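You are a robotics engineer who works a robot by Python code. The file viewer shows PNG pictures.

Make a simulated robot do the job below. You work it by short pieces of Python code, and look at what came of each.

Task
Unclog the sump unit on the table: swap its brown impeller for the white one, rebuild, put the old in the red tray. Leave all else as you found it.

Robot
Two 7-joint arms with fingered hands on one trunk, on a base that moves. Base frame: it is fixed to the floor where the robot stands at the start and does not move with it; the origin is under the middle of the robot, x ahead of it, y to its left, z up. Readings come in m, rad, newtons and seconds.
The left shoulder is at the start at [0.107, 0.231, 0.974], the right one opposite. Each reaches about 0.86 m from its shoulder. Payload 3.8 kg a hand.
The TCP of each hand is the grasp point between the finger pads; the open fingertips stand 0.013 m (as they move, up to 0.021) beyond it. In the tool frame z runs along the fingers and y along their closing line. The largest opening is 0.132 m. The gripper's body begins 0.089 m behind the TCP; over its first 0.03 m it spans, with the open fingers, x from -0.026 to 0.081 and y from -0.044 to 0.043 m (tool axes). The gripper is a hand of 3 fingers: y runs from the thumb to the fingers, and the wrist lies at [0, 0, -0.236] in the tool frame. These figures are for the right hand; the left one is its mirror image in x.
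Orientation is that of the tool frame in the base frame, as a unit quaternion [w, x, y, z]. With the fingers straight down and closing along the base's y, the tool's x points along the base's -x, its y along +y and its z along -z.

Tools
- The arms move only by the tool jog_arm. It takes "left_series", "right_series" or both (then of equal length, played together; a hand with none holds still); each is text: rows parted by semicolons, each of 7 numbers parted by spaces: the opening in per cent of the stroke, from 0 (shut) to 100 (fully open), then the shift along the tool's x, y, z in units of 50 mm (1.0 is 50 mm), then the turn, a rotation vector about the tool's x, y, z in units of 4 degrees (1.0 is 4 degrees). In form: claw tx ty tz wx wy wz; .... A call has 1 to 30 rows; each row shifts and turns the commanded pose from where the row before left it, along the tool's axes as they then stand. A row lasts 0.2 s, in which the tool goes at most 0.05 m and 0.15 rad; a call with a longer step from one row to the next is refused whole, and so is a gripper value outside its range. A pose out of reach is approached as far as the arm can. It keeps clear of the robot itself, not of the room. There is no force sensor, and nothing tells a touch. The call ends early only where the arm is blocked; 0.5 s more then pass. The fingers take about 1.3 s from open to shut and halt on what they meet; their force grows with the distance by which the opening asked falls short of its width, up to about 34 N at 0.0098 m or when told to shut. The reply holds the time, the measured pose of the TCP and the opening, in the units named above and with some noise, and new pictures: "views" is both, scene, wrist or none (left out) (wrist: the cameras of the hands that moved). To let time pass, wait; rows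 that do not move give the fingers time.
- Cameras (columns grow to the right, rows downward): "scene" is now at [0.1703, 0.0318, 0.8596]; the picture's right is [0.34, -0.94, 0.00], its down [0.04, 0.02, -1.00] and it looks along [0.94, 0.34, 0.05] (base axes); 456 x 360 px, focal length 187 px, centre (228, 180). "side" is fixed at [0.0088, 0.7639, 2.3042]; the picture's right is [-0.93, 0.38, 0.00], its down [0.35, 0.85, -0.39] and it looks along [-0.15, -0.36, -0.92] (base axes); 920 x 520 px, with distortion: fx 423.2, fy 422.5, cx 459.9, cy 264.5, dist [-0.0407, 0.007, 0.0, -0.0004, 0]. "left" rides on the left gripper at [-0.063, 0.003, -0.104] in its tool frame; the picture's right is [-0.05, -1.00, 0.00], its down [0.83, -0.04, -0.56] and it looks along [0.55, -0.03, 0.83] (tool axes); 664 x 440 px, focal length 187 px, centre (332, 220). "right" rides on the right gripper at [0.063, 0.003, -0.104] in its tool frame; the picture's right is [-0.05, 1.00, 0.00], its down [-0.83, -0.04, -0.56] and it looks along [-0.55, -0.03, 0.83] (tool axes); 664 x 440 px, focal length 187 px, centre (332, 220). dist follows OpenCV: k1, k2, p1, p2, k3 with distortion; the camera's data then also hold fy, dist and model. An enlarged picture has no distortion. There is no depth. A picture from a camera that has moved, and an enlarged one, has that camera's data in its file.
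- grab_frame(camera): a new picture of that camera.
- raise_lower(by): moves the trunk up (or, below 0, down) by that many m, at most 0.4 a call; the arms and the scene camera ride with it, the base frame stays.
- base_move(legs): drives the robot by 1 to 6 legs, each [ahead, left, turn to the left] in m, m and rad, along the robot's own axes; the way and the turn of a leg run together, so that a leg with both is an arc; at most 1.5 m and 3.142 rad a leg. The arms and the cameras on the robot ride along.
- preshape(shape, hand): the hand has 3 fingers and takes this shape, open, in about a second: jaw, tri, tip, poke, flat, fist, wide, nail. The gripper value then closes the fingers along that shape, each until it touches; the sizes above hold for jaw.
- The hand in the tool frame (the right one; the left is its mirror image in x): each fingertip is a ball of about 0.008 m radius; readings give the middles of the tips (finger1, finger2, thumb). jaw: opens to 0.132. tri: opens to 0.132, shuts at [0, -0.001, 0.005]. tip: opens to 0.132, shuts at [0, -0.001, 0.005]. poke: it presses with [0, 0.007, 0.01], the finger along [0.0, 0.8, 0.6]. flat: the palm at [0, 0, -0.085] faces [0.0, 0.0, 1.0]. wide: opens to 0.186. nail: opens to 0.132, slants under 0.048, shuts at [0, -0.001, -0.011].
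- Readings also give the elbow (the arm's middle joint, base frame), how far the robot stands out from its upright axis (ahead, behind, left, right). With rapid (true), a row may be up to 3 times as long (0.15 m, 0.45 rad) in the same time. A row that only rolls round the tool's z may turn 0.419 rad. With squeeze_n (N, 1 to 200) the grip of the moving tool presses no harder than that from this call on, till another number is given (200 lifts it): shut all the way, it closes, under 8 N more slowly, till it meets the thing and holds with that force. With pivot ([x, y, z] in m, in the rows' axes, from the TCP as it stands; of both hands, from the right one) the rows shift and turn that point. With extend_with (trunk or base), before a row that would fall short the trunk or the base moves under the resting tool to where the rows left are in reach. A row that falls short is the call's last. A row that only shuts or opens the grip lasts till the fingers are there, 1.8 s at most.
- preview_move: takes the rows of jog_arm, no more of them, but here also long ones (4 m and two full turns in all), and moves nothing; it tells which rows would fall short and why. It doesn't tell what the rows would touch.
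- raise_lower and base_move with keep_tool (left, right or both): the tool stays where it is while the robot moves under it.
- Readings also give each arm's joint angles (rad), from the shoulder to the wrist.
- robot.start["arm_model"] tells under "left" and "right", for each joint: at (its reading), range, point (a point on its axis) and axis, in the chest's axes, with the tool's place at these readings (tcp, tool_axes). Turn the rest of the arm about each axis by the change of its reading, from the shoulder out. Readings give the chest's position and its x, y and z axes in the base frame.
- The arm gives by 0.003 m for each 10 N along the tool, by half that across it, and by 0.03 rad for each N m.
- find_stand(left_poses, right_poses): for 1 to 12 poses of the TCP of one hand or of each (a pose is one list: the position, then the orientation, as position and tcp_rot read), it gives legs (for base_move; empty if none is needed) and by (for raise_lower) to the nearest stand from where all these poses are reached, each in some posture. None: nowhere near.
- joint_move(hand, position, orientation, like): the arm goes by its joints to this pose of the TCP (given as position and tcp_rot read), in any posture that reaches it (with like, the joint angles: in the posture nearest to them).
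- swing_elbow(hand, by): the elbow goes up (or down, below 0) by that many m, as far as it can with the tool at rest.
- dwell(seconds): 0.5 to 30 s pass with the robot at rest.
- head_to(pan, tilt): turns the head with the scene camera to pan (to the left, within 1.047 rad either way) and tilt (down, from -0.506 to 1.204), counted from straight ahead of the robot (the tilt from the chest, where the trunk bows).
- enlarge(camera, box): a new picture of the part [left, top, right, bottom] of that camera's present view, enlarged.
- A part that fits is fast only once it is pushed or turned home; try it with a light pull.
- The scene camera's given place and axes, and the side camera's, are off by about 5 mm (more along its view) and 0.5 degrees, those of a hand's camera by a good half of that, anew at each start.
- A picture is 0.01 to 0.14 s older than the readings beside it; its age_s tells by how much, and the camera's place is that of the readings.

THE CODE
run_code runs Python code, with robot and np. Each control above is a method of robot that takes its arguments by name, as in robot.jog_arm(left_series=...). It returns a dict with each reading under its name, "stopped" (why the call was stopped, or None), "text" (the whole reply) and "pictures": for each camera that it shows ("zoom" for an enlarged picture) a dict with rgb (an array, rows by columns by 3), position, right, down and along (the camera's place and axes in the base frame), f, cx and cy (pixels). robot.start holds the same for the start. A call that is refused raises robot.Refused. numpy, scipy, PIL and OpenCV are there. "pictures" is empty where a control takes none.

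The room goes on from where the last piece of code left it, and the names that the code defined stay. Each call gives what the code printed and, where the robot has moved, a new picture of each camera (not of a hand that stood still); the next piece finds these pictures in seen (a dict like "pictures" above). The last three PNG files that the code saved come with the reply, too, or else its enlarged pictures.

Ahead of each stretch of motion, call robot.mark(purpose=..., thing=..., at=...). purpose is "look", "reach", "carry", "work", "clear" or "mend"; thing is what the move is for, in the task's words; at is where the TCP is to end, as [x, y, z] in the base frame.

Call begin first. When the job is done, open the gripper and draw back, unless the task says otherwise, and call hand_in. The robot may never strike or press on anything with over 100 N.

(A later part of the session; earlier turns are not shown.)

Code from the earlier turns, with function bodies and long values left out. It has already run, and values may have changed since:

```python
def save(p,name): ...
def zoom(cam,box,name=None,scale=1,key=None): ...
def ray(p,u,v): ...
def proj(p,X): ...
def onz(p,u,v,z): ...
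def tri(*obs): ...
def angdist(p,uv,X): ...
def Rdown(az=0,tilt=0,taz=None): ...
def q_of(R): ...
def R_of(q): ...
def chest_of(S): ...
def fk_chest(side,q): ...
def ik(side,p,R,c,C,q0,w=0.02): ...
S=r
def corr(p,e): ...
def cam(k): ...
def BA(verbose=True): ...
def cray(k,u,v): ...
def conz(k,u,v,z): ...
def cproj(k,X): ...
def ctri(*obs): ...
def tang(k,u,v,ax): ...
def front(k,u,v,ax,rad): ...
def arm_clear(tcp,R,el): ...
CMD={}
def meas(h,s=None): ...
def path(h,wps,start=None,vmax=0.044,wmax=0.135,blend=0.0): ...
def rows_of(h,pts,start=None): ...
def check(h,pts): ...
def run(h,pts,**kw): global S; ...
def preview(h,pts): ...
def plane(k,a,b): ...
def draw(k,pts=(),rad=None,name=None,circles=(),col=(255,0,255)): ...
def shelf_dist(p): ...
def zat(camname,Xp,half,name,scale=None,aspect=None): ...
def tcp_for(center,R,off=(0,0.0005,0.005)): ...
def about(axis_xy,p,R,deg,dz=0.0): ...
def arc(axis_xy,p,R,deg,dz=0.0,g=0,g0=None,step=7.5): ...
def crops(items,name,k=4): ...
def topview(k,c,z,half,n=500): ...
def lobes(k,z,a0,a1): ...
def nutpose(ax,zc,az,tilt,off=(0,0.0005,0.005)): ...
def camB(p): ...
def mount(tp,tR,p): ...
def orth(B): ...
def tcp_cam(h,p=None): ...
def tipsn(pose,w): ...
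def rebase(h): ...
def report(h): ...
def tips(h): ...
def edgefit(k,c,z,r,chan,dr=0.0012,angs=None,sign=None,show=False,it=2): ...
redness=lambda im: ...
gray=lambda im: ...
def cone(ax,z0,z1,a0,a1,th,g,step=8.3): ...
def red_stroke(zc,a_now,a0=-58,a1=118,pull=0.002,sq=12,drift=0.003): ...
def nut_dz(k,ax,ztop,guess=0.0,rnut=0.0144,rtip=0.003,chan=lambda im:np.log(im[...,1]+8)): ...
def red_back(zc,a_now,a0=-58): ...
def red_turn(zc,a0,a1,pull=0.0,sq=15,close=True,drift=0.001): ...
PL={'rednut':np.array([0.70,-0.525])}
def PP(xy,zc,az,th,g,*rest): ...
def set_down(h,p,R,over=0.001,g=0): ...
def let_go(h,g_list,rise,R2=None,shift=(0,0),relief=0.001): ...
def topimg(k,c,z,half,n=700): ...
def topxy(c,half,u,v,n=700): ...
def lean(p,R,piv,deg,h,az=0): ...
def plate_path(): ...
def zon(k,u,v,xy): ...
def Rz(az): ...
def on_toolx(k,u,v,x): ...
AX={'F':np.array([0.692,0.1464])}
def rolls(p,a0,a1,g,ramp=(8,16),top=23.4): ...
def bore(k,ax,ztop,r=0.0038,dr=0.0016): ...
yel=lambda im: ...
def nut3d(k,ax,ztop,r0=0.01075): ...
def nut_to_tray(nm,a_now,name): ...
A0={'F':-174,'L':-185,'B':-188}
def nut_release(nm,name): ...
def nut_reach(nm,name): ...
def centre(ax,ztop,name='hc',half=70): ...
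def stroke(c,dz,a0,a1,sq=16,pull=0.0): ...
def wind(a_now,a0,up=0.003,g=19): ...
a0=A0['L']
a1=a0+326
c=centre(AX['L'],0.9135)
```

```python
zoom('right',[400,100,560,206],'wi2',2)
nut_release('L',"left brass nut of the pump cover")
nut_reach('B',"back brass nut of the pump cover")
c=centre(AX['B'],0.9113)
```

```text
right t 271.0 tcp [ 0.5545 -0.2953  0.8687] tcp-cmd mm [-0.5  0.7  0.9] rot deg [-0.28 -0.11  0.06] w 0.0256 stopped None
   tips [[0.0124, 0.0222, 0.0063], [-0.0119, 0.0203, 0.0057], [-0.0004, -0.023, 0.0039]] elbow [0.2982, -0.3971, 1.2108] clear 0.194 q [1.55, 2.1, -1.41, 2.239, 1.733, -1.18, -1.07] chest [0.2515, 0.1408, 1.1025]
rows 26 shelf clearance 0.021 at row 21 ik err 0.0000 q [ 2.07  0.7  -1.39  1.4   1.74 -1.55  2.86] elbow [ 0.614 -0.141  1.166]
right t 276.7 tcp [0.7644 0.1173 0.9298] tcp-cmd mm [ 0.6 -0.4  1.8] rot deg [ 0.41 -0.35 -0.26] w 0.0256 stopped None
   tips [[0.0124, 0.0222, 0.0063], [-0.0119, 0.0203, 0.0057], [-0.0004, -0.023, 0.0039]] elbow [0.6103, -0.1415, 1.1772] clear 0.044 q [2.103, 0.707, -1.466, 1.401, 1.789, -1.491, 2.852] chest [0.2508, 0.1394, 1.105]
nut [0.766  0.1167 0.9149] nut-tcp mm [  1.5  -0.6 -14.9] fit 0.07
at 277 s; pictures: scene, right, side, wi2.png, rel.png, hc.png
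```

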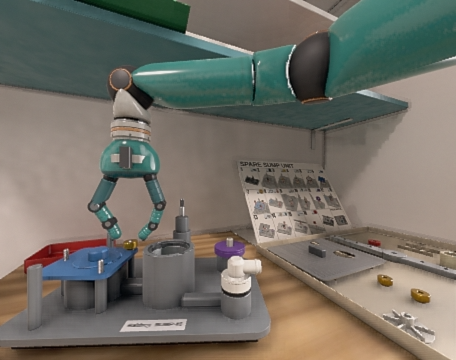

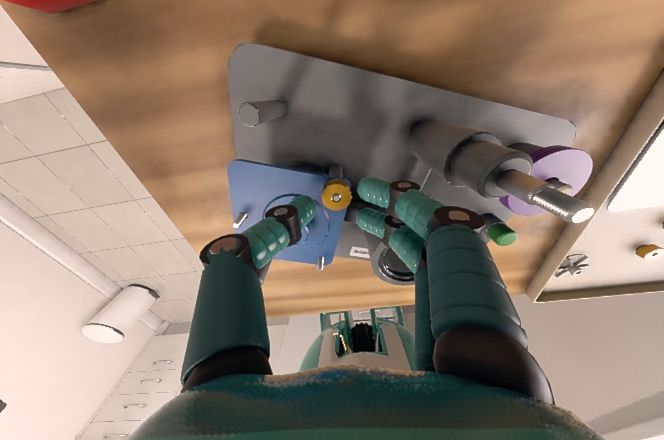

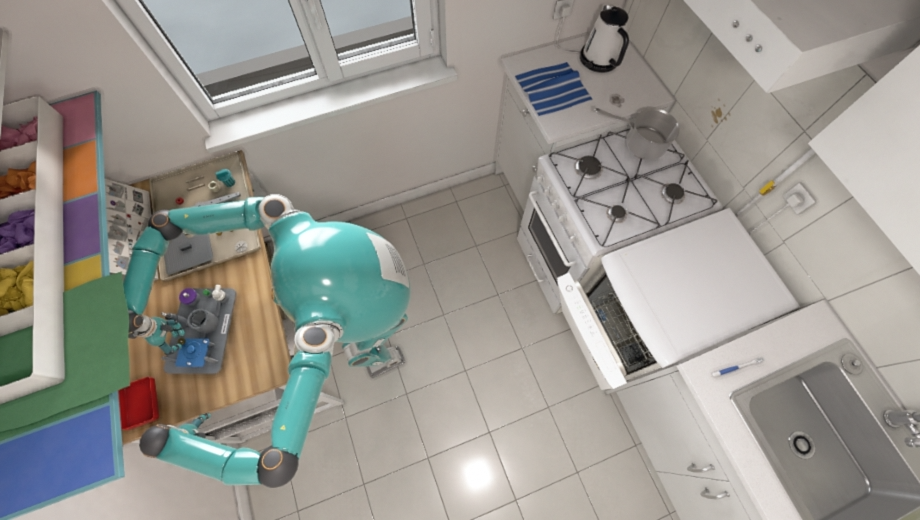

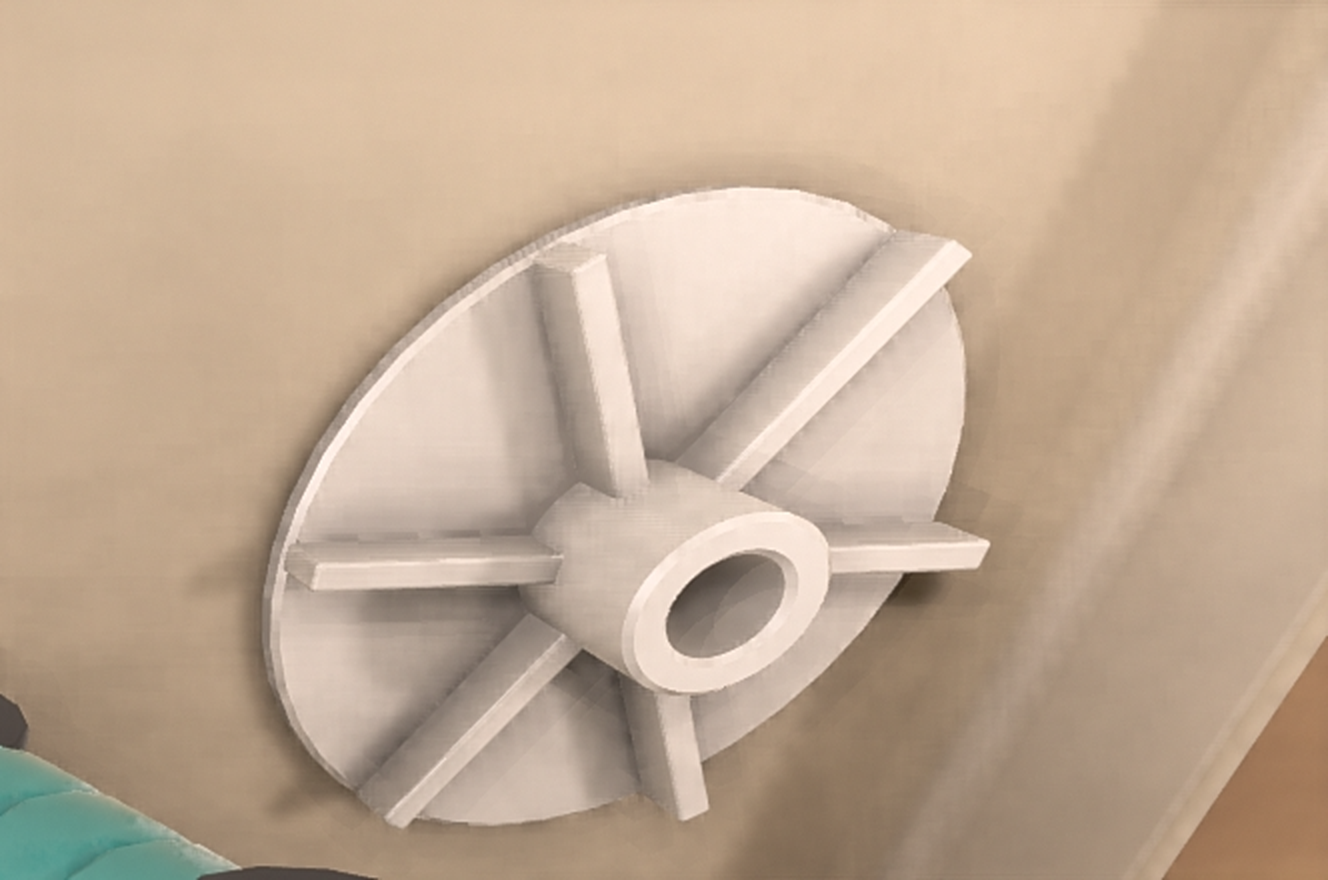

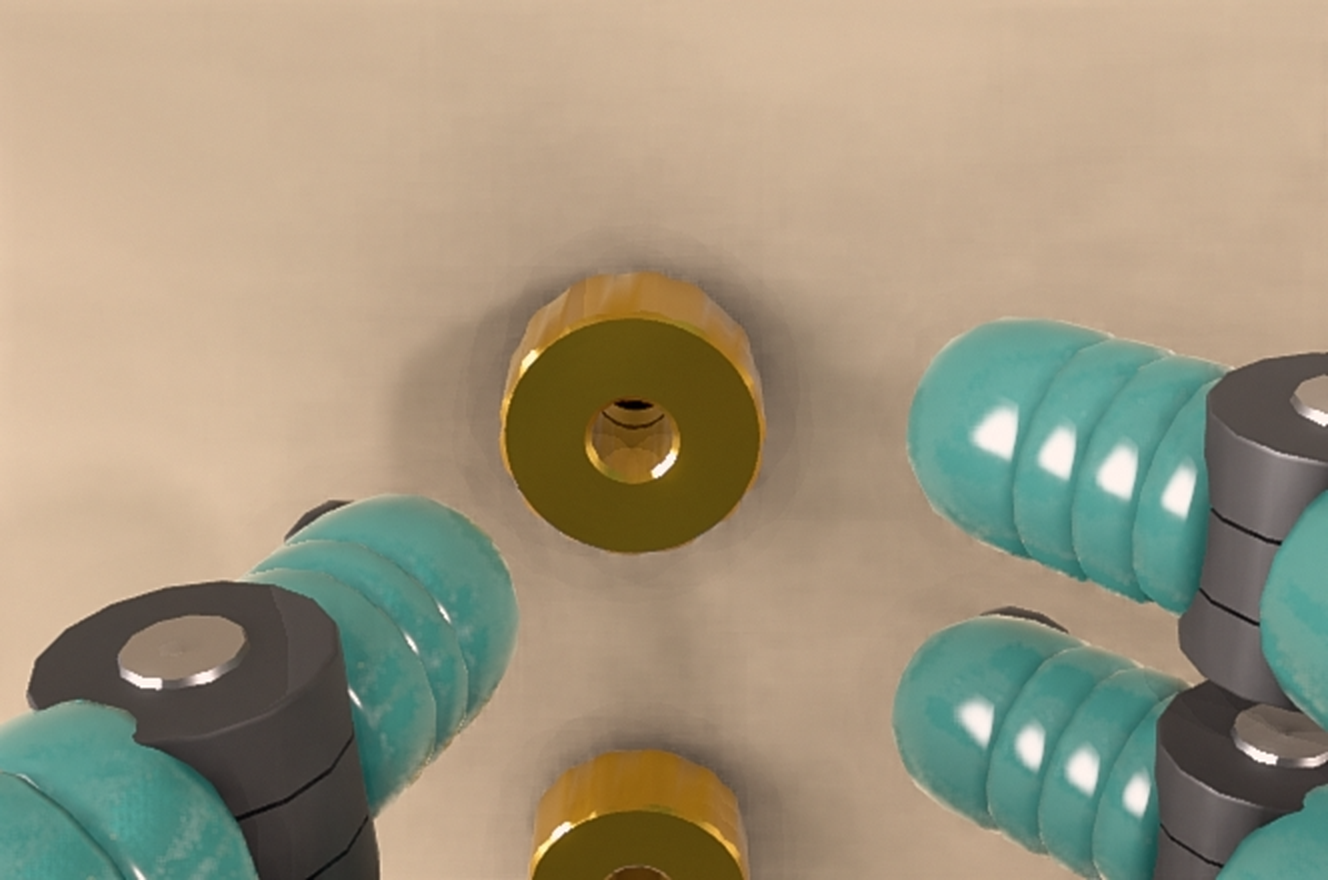

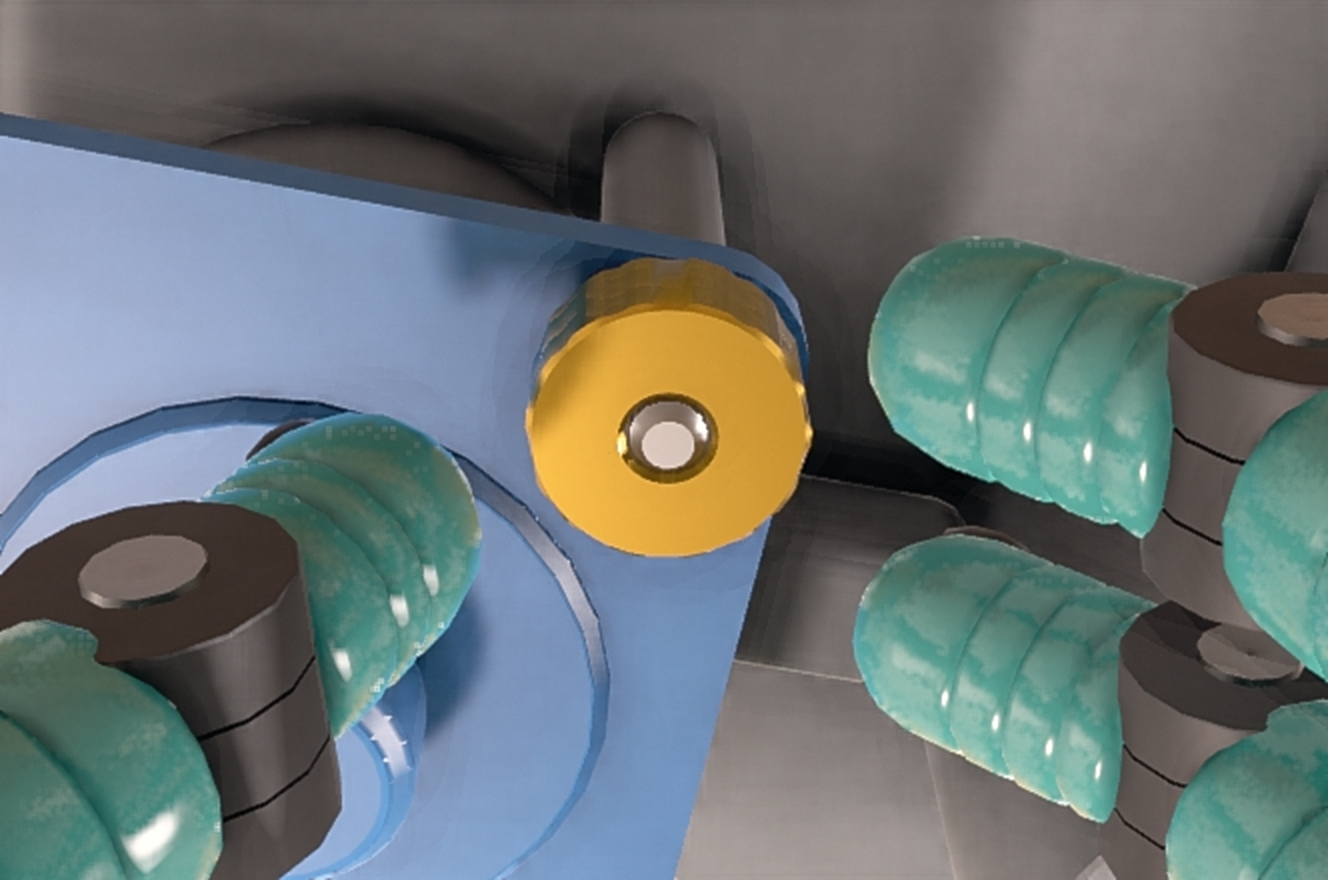

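```python
robot.mark(purpose="work",thing="back brass nut of the pump cover",at=[0.764,0.117,0.915])
a0=A0['B']; a1=a0+326
c=np.array([0.7654,0.1168,0.9138])
stroke(c,0.0036,a0,a1,sq=14)
zat('right',np.r_[AX['B'],0.912],70,'h1')
wind(a1,a0); c=centre(AX['B'],0.9125)
stroke(c,0.0025,a0,a1,sq=11)
zat('right',np.r_[AX['B'],0.912],70,'h2')
```

```text
right t 281.7 tcp [0.7615 0.1173 0.9211] tcp-cmd mm [-3.9  0.5  3.7] rot deg [0.05 0.51 0.43] w 0.0128 stopped None
   tips [[0.0116, 0.0117, 0.0049], [-0.0115, 0.0097, 0.004], [-0.0001, -0.0173, 0.0025]] elbow [0.6183, -0.1437, 1.139] clear 0.056 q [1.969, 0.67, -1.267, 1.382, 1.648, -1.623, -2.84] chest [0.2491, 0.1398, 1.1044]
right t 286.2 tcp [0.7654 0.1169 0.9208] tcp-cmd mm [-0.   0.1  0.4] rot deg [-0.06  0.22 -0.21] w 0.0246 stopped None
   tips [[0.0119, 0.0201, 0.0048], [-0.012, 0.0206, 0.0051], [0.0004, -0.0216, 0.0032]] elbow [0.6156, -0.1382, 1.1747] clear 0.050 q [2.094, 0.695, -1.482, 1.384, 1.792, -1.485, 2.84] chest [0.2503, 0.1403, 1.1066]
nut [0.7652 0.1174 0.914 ] nut-tcp mm [-0.2  0.4 -6.8] fit 0.07
right t 290.8 tcp [0.7643 0.1162 0.9174] tcp-cmd mm [-0.8 -1.2  0.8] rot deg [-0.01  0.1   0.51] w 0.0123 stopped None
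   tips [[0.0121, 0.0087, 0.005], [-0.0115, 0.0122, 0.0041], [0.0, -0.0177, 0.0039]] elbow [0.6202, -0.1447, 1.1391] clear 0.060 q [1.967, 0.674, -1.278, 1.389, 1.642, -1.613, -2.84] chest [0.2506, 0.1399, 1.1043]
at 291 s; pictures: scene, right, side, h1.png, hc.png, h2.png
```

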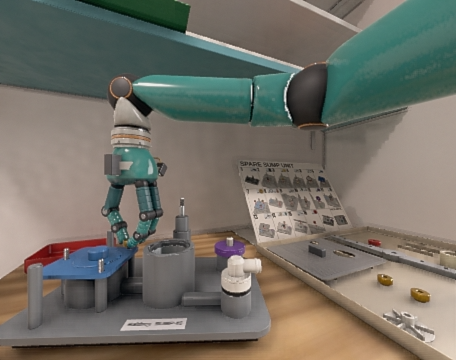

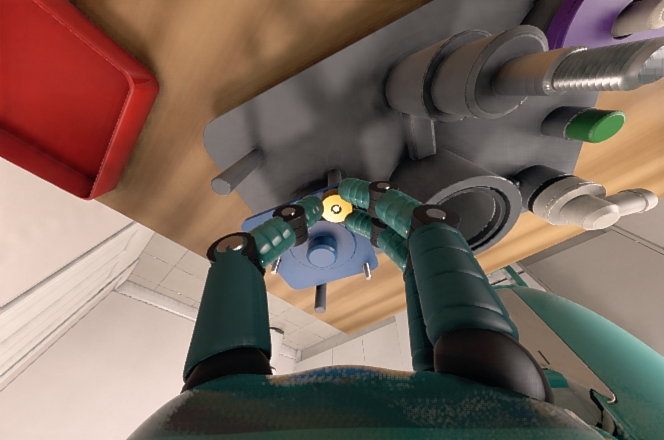

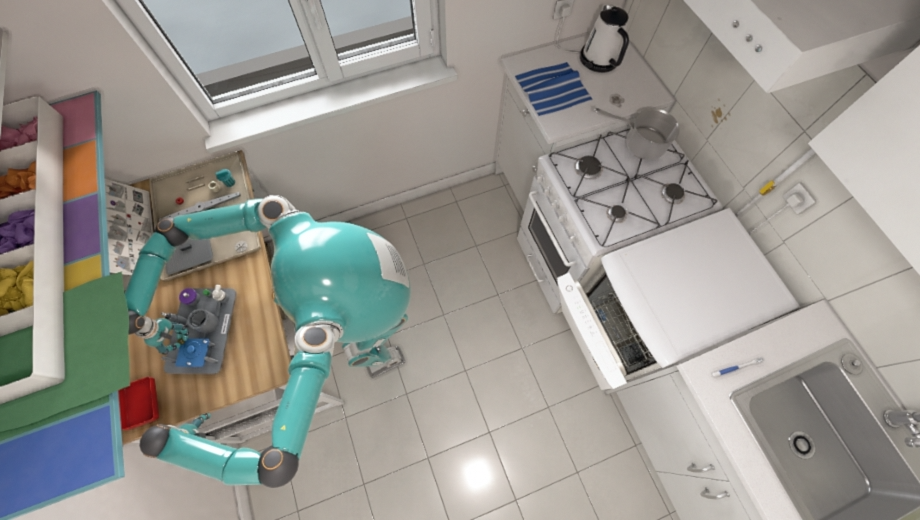

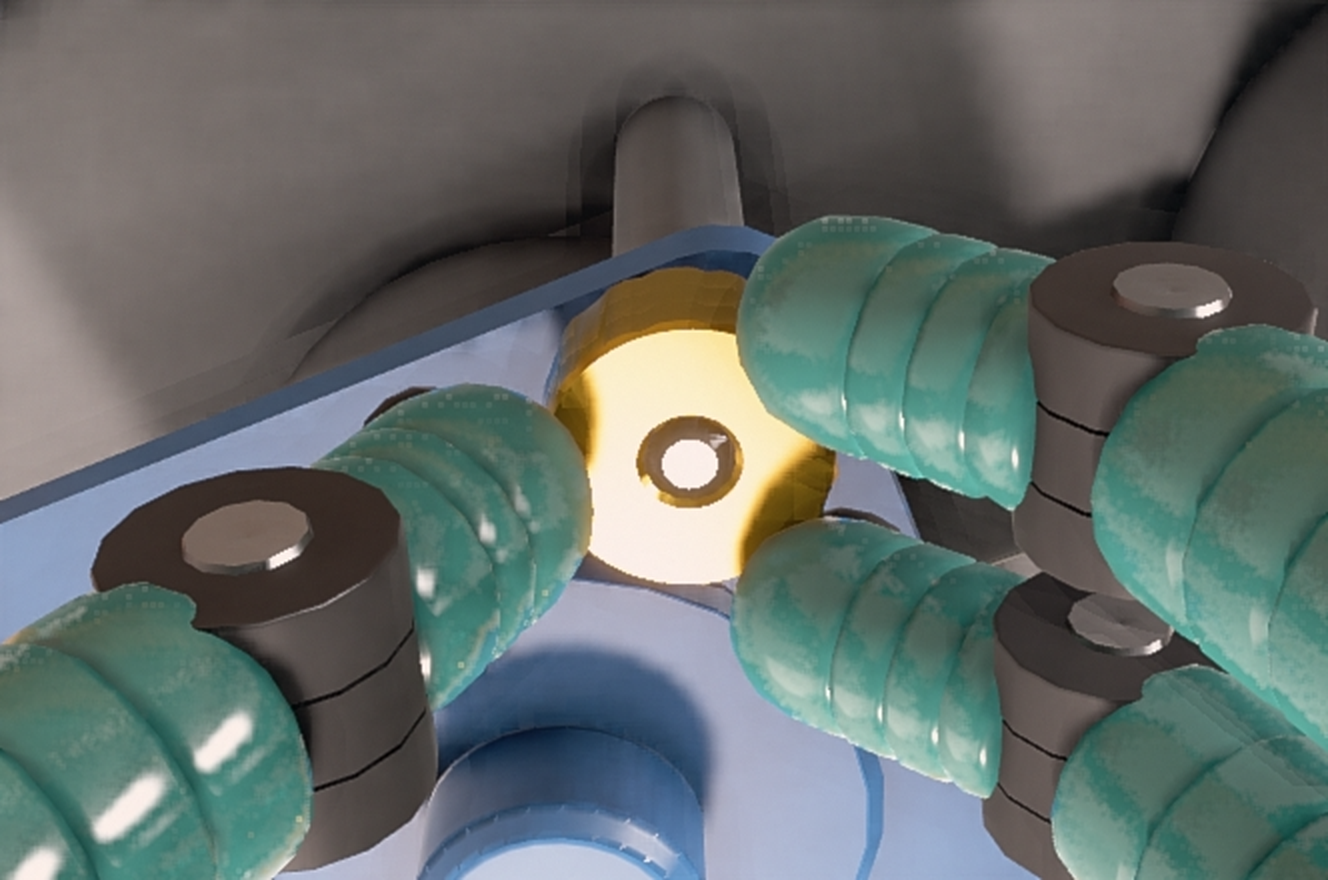

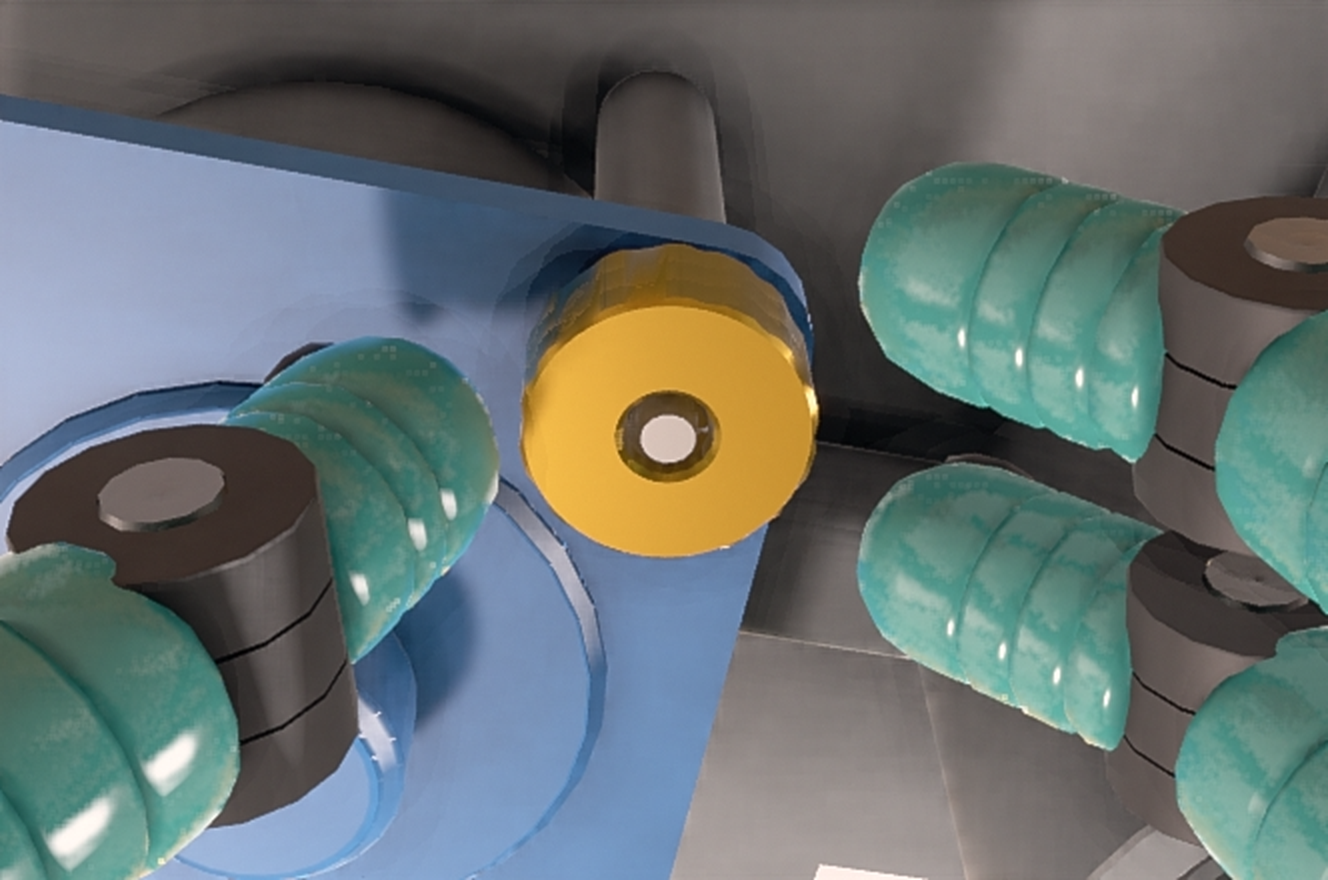

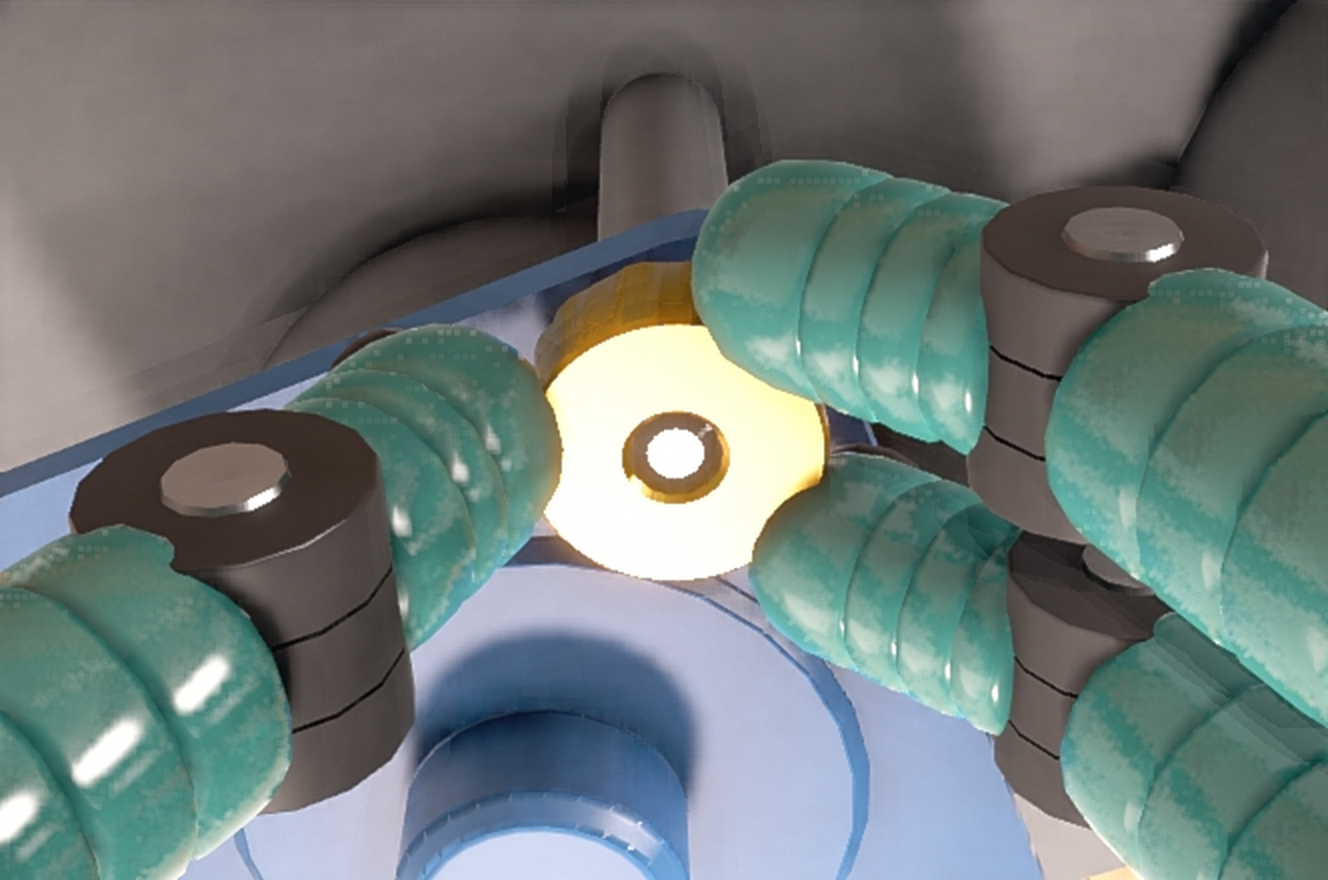

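```python
def deeper(c,d):
    r=c-cam('hc')['position']; return c+r/np.linalg.norm(r)*d
wind(a1,a0); c=deeper(centre(AX['B'],0.9135),0.0013)
stroke(c,0.0022,a0,a1,sq=11)
wind(a1,a0); c=deeper(centre(AX['B'],0.9142),0.0013)
stroke(c,0.0015,a0,a1,sq=11,pull=0.003)
zat('right',np.r_[AX['B'],0.914],70,'h2')
zat('scene',np.r_[AX['B'],0.914],40,'s1')
zoom('right',[0,0,330,219],'rt1',2)
```

```text
right t 295.5 tcp [0.7672 0.1168 0.9208] tcp-cmd mm [ 2.1 -0.5  1.3] rot deg [ 0.17  0.06 -0.02] w 0.025 stopped None
   tips [[0.0124, 0.0205, 0.005], [-0.0119, 0.0209, 0.0048], [0.0003, -0.0223, 0.0044]] elbow [0.6119, -0.1391, 1.1721] clear 0.051 q [2.105, 0.702, -1.477, 1.395, 1.789, -1.487, 2.843] chest [0.2526, 0.1395, 1.1021]
nut [0.7658 0.1173 0.9141] nut-tcp mm [-1.5  0.4 -6.7] fit 0.06
right t 300.4 tcp [0.765  0.118  0.9132] tcp-cmd mm [-0.1  0.6 -2. ] rot deg [-0.26 -0.02  0.59] w 0.0137 stopped None
   tips [[0.0121, 0.0117, 0.0051], [-0.0115, 0.0118, 0.0054], [0.0001, -0.0165, 0.0041]] elbow [0.6168, -0.1391, 1.1364] clear 0.064 q [1.965, 0.67, -1.285, 1.395, 1.637, -1.606, -2.833] chest [0.2513, 0.1393, 1.1046]
right t 305.3 tcp [0.7635 0.1168 0.9172] tcp-cmd mm [-1.6 -0.6 -0.9] rot deg [-0.23 -0.02  0.39] w 0.0245 stopped None
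   tips [[0.012, 0.0196, 0.005], [-0.0122, 0.0197, 0.0054], [0.0003, -0.0212, 0.004]] elbow [0.6124, -0.1376, 1.1779] clear 0.052 q [2.093, 0.695, -1.494, 1.396, 1.787, -1.47, 2.84] chest [0.2505, 0.1401, 1.1075]
nut [0.7635 0.1169 0.9153] nut-tcp mm [-0.   0.2 -1.9] fit 0.05
right t 310.1 tcp [0.7619 0.1176 0.9176] tcp-cmd mm [-0.9  0.5 -1.1] rot deg [0.1  0.16 0.01] w 0.0145 stopped None
   tips [[0.0123, 0.0121, 0.0044], [-0.0112, 0.0096, 0.0036], [0.0, -0.0188, 0.0039]] elbow [0.6189, -0.1431, 1.1391] clear 0.059 q [1.965, 0.675, -1.276, 1.401, 1.644, -1.611, -2.822] chest [0.2519, 0.1399, 1.1055]
at 310 s; pictures: scene, side, h2.png, s1.png, rt1.png
```

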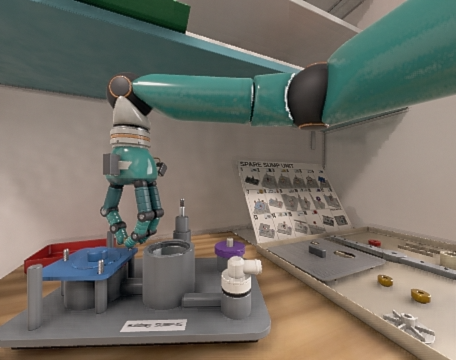

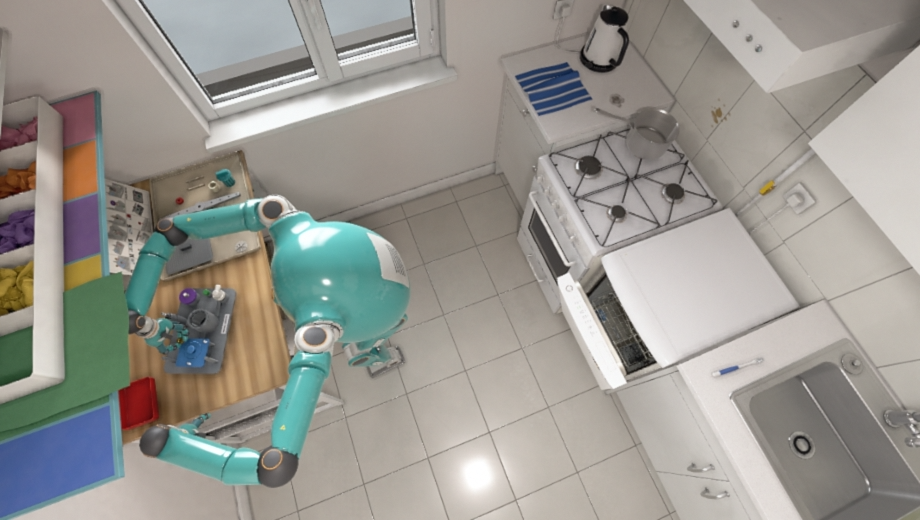

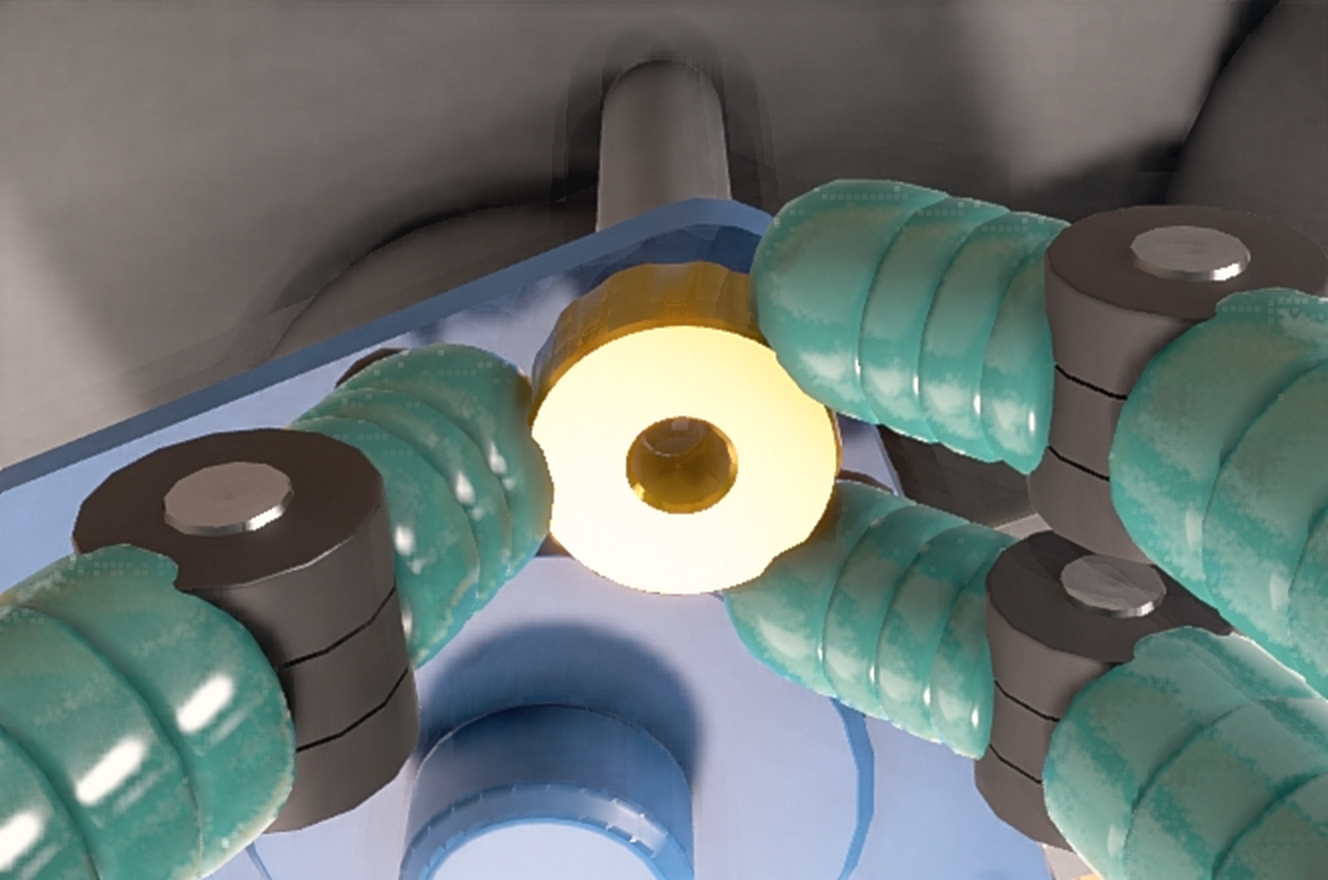

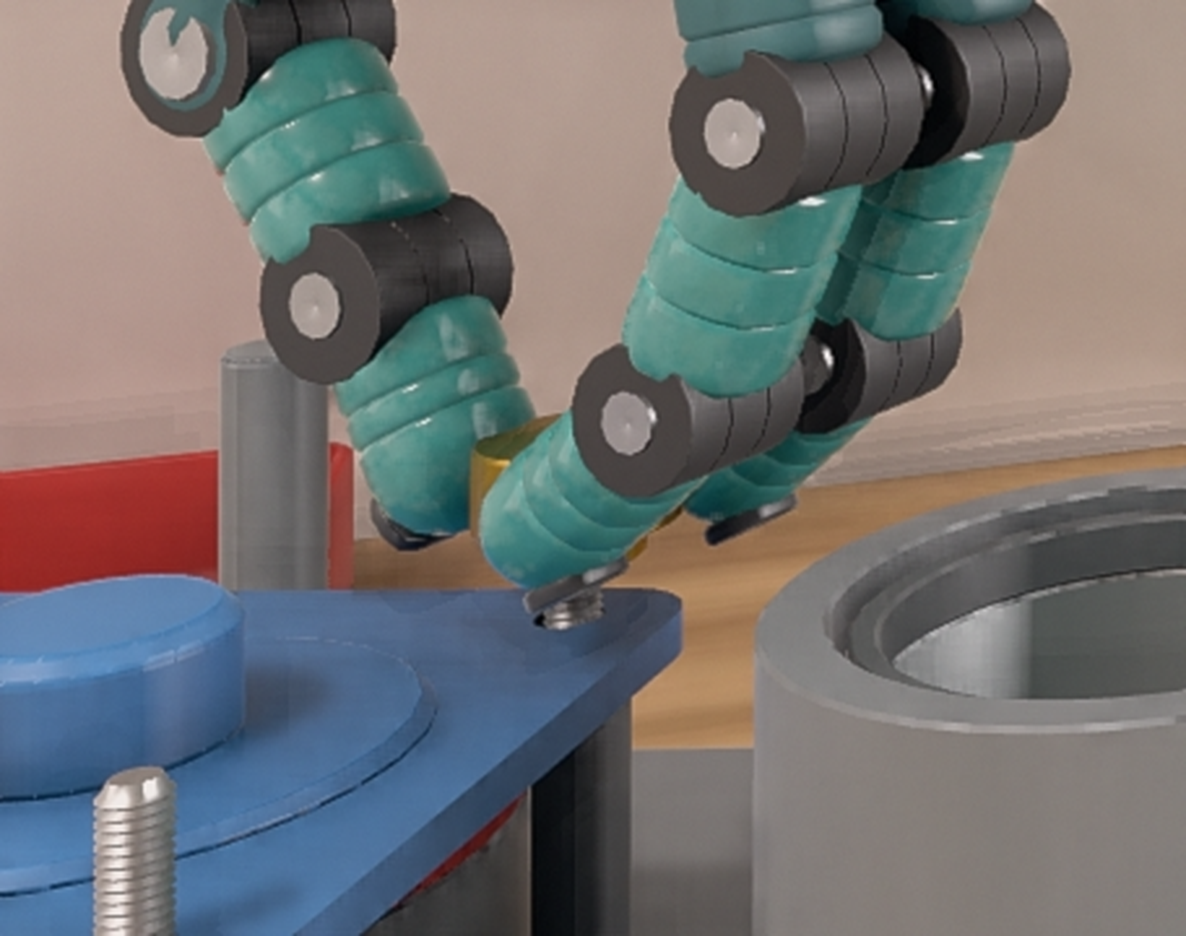

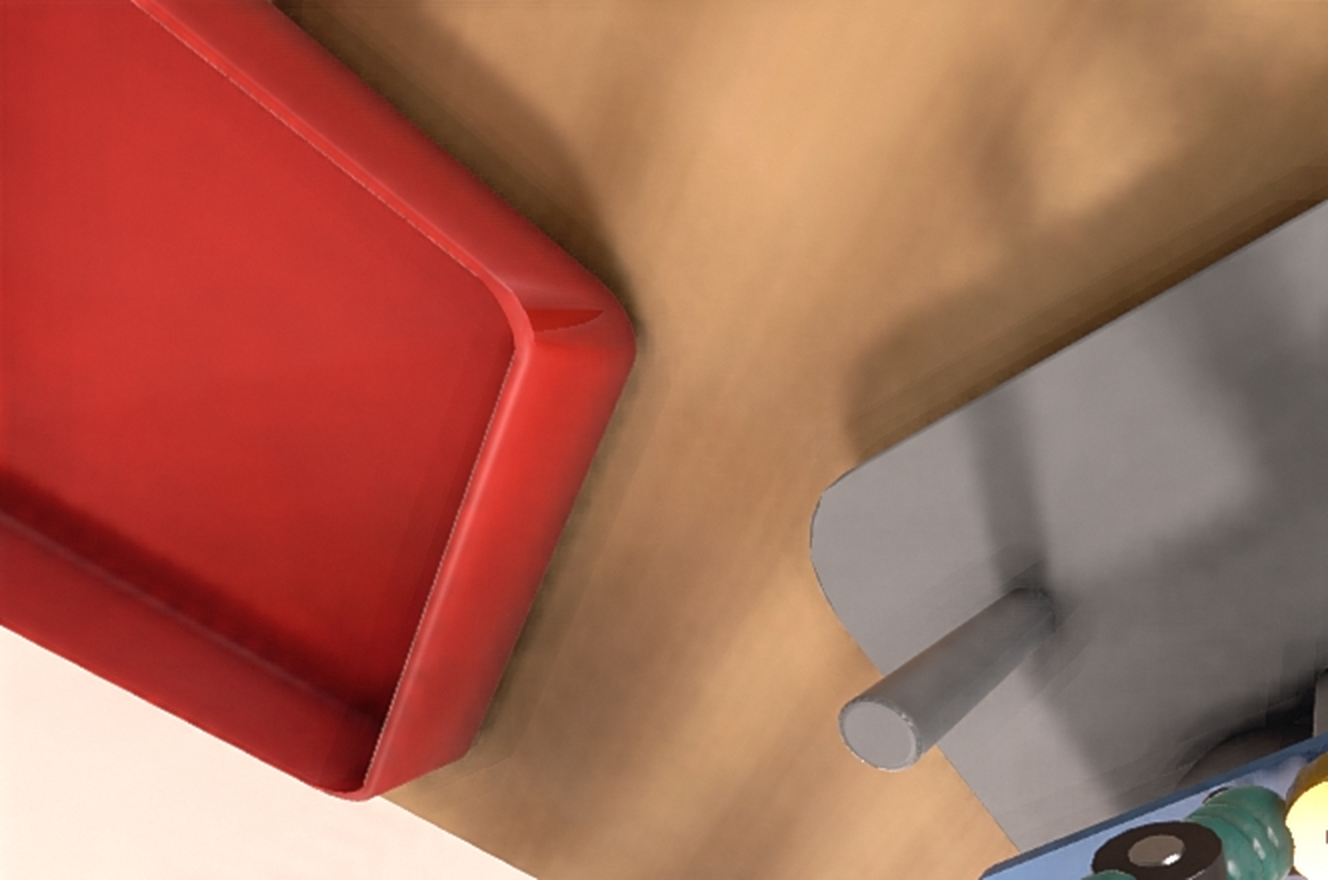

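```python
nut_to_tray('B',a1,"back brass nut of the pump cover")
zat('right',CMD['right'][0]-[0,0,0.003],70,'h1')
assert S['right_width']>0.008
set_down('right',np.r_[PL['nB'],0.8388],Rz(0),over=0.001)
zoom('right',[380,150,540,256],'wi3',2)
zat('scene',np.array([0.74,0.158,0.895]),55,'cs2')
```

```text
rows 26 shelf clearance 0.017 at row 6 ik err 0.0142 q [ 1.49  2.22 -1.5   2.36  1.68 -1.06 -1.09] elbow [ 0.262 -0.394  1.231]
right t 316.2 tcp [ 0.5077 -0.2996  0.8515] tcp-cmd mm [ 0.7  0.4 -0.5] rot deg [ 0.11  0.1  -0.12] w 0.0136 stopped None
   tips [[0.0117, 0.0121, 0.0045], [-0.0122, 0.0098, 0.0051], [0.0002, -0.0172, 0.0041]] elbow [0.2884, -0.3658, 1.2835] clear 0.241 q [0.848, 2.292, -0.974, 2.337, 1.84, -0.836, -1.152] chest [0.2515, 0.1395, 1.1044]
right t 317.4 tcp [ 0.5066 -0.3013  0.8384] tcp-cmd mm [-0.4 -1.3  0.6] rot deg [0.   0.2  0.05] w 0.0136 stopped None
   tips [[0.0117, 0.0121, 0.0045], [-0.0122, 0.0098, 0.0051], [0.0002, -0.0172, 0.0041]] elbow [0.2952, -0.3689, 1.2758] clear 0.249 q [0.822, 2.26, -0.984, 2.335, 1.787, -0.813, -1.122] chest [0.2515, 0.1395, 1.1044]
at 317 s; pictures: scene, right, side, h1.png, wi3.png, cs2.png
```

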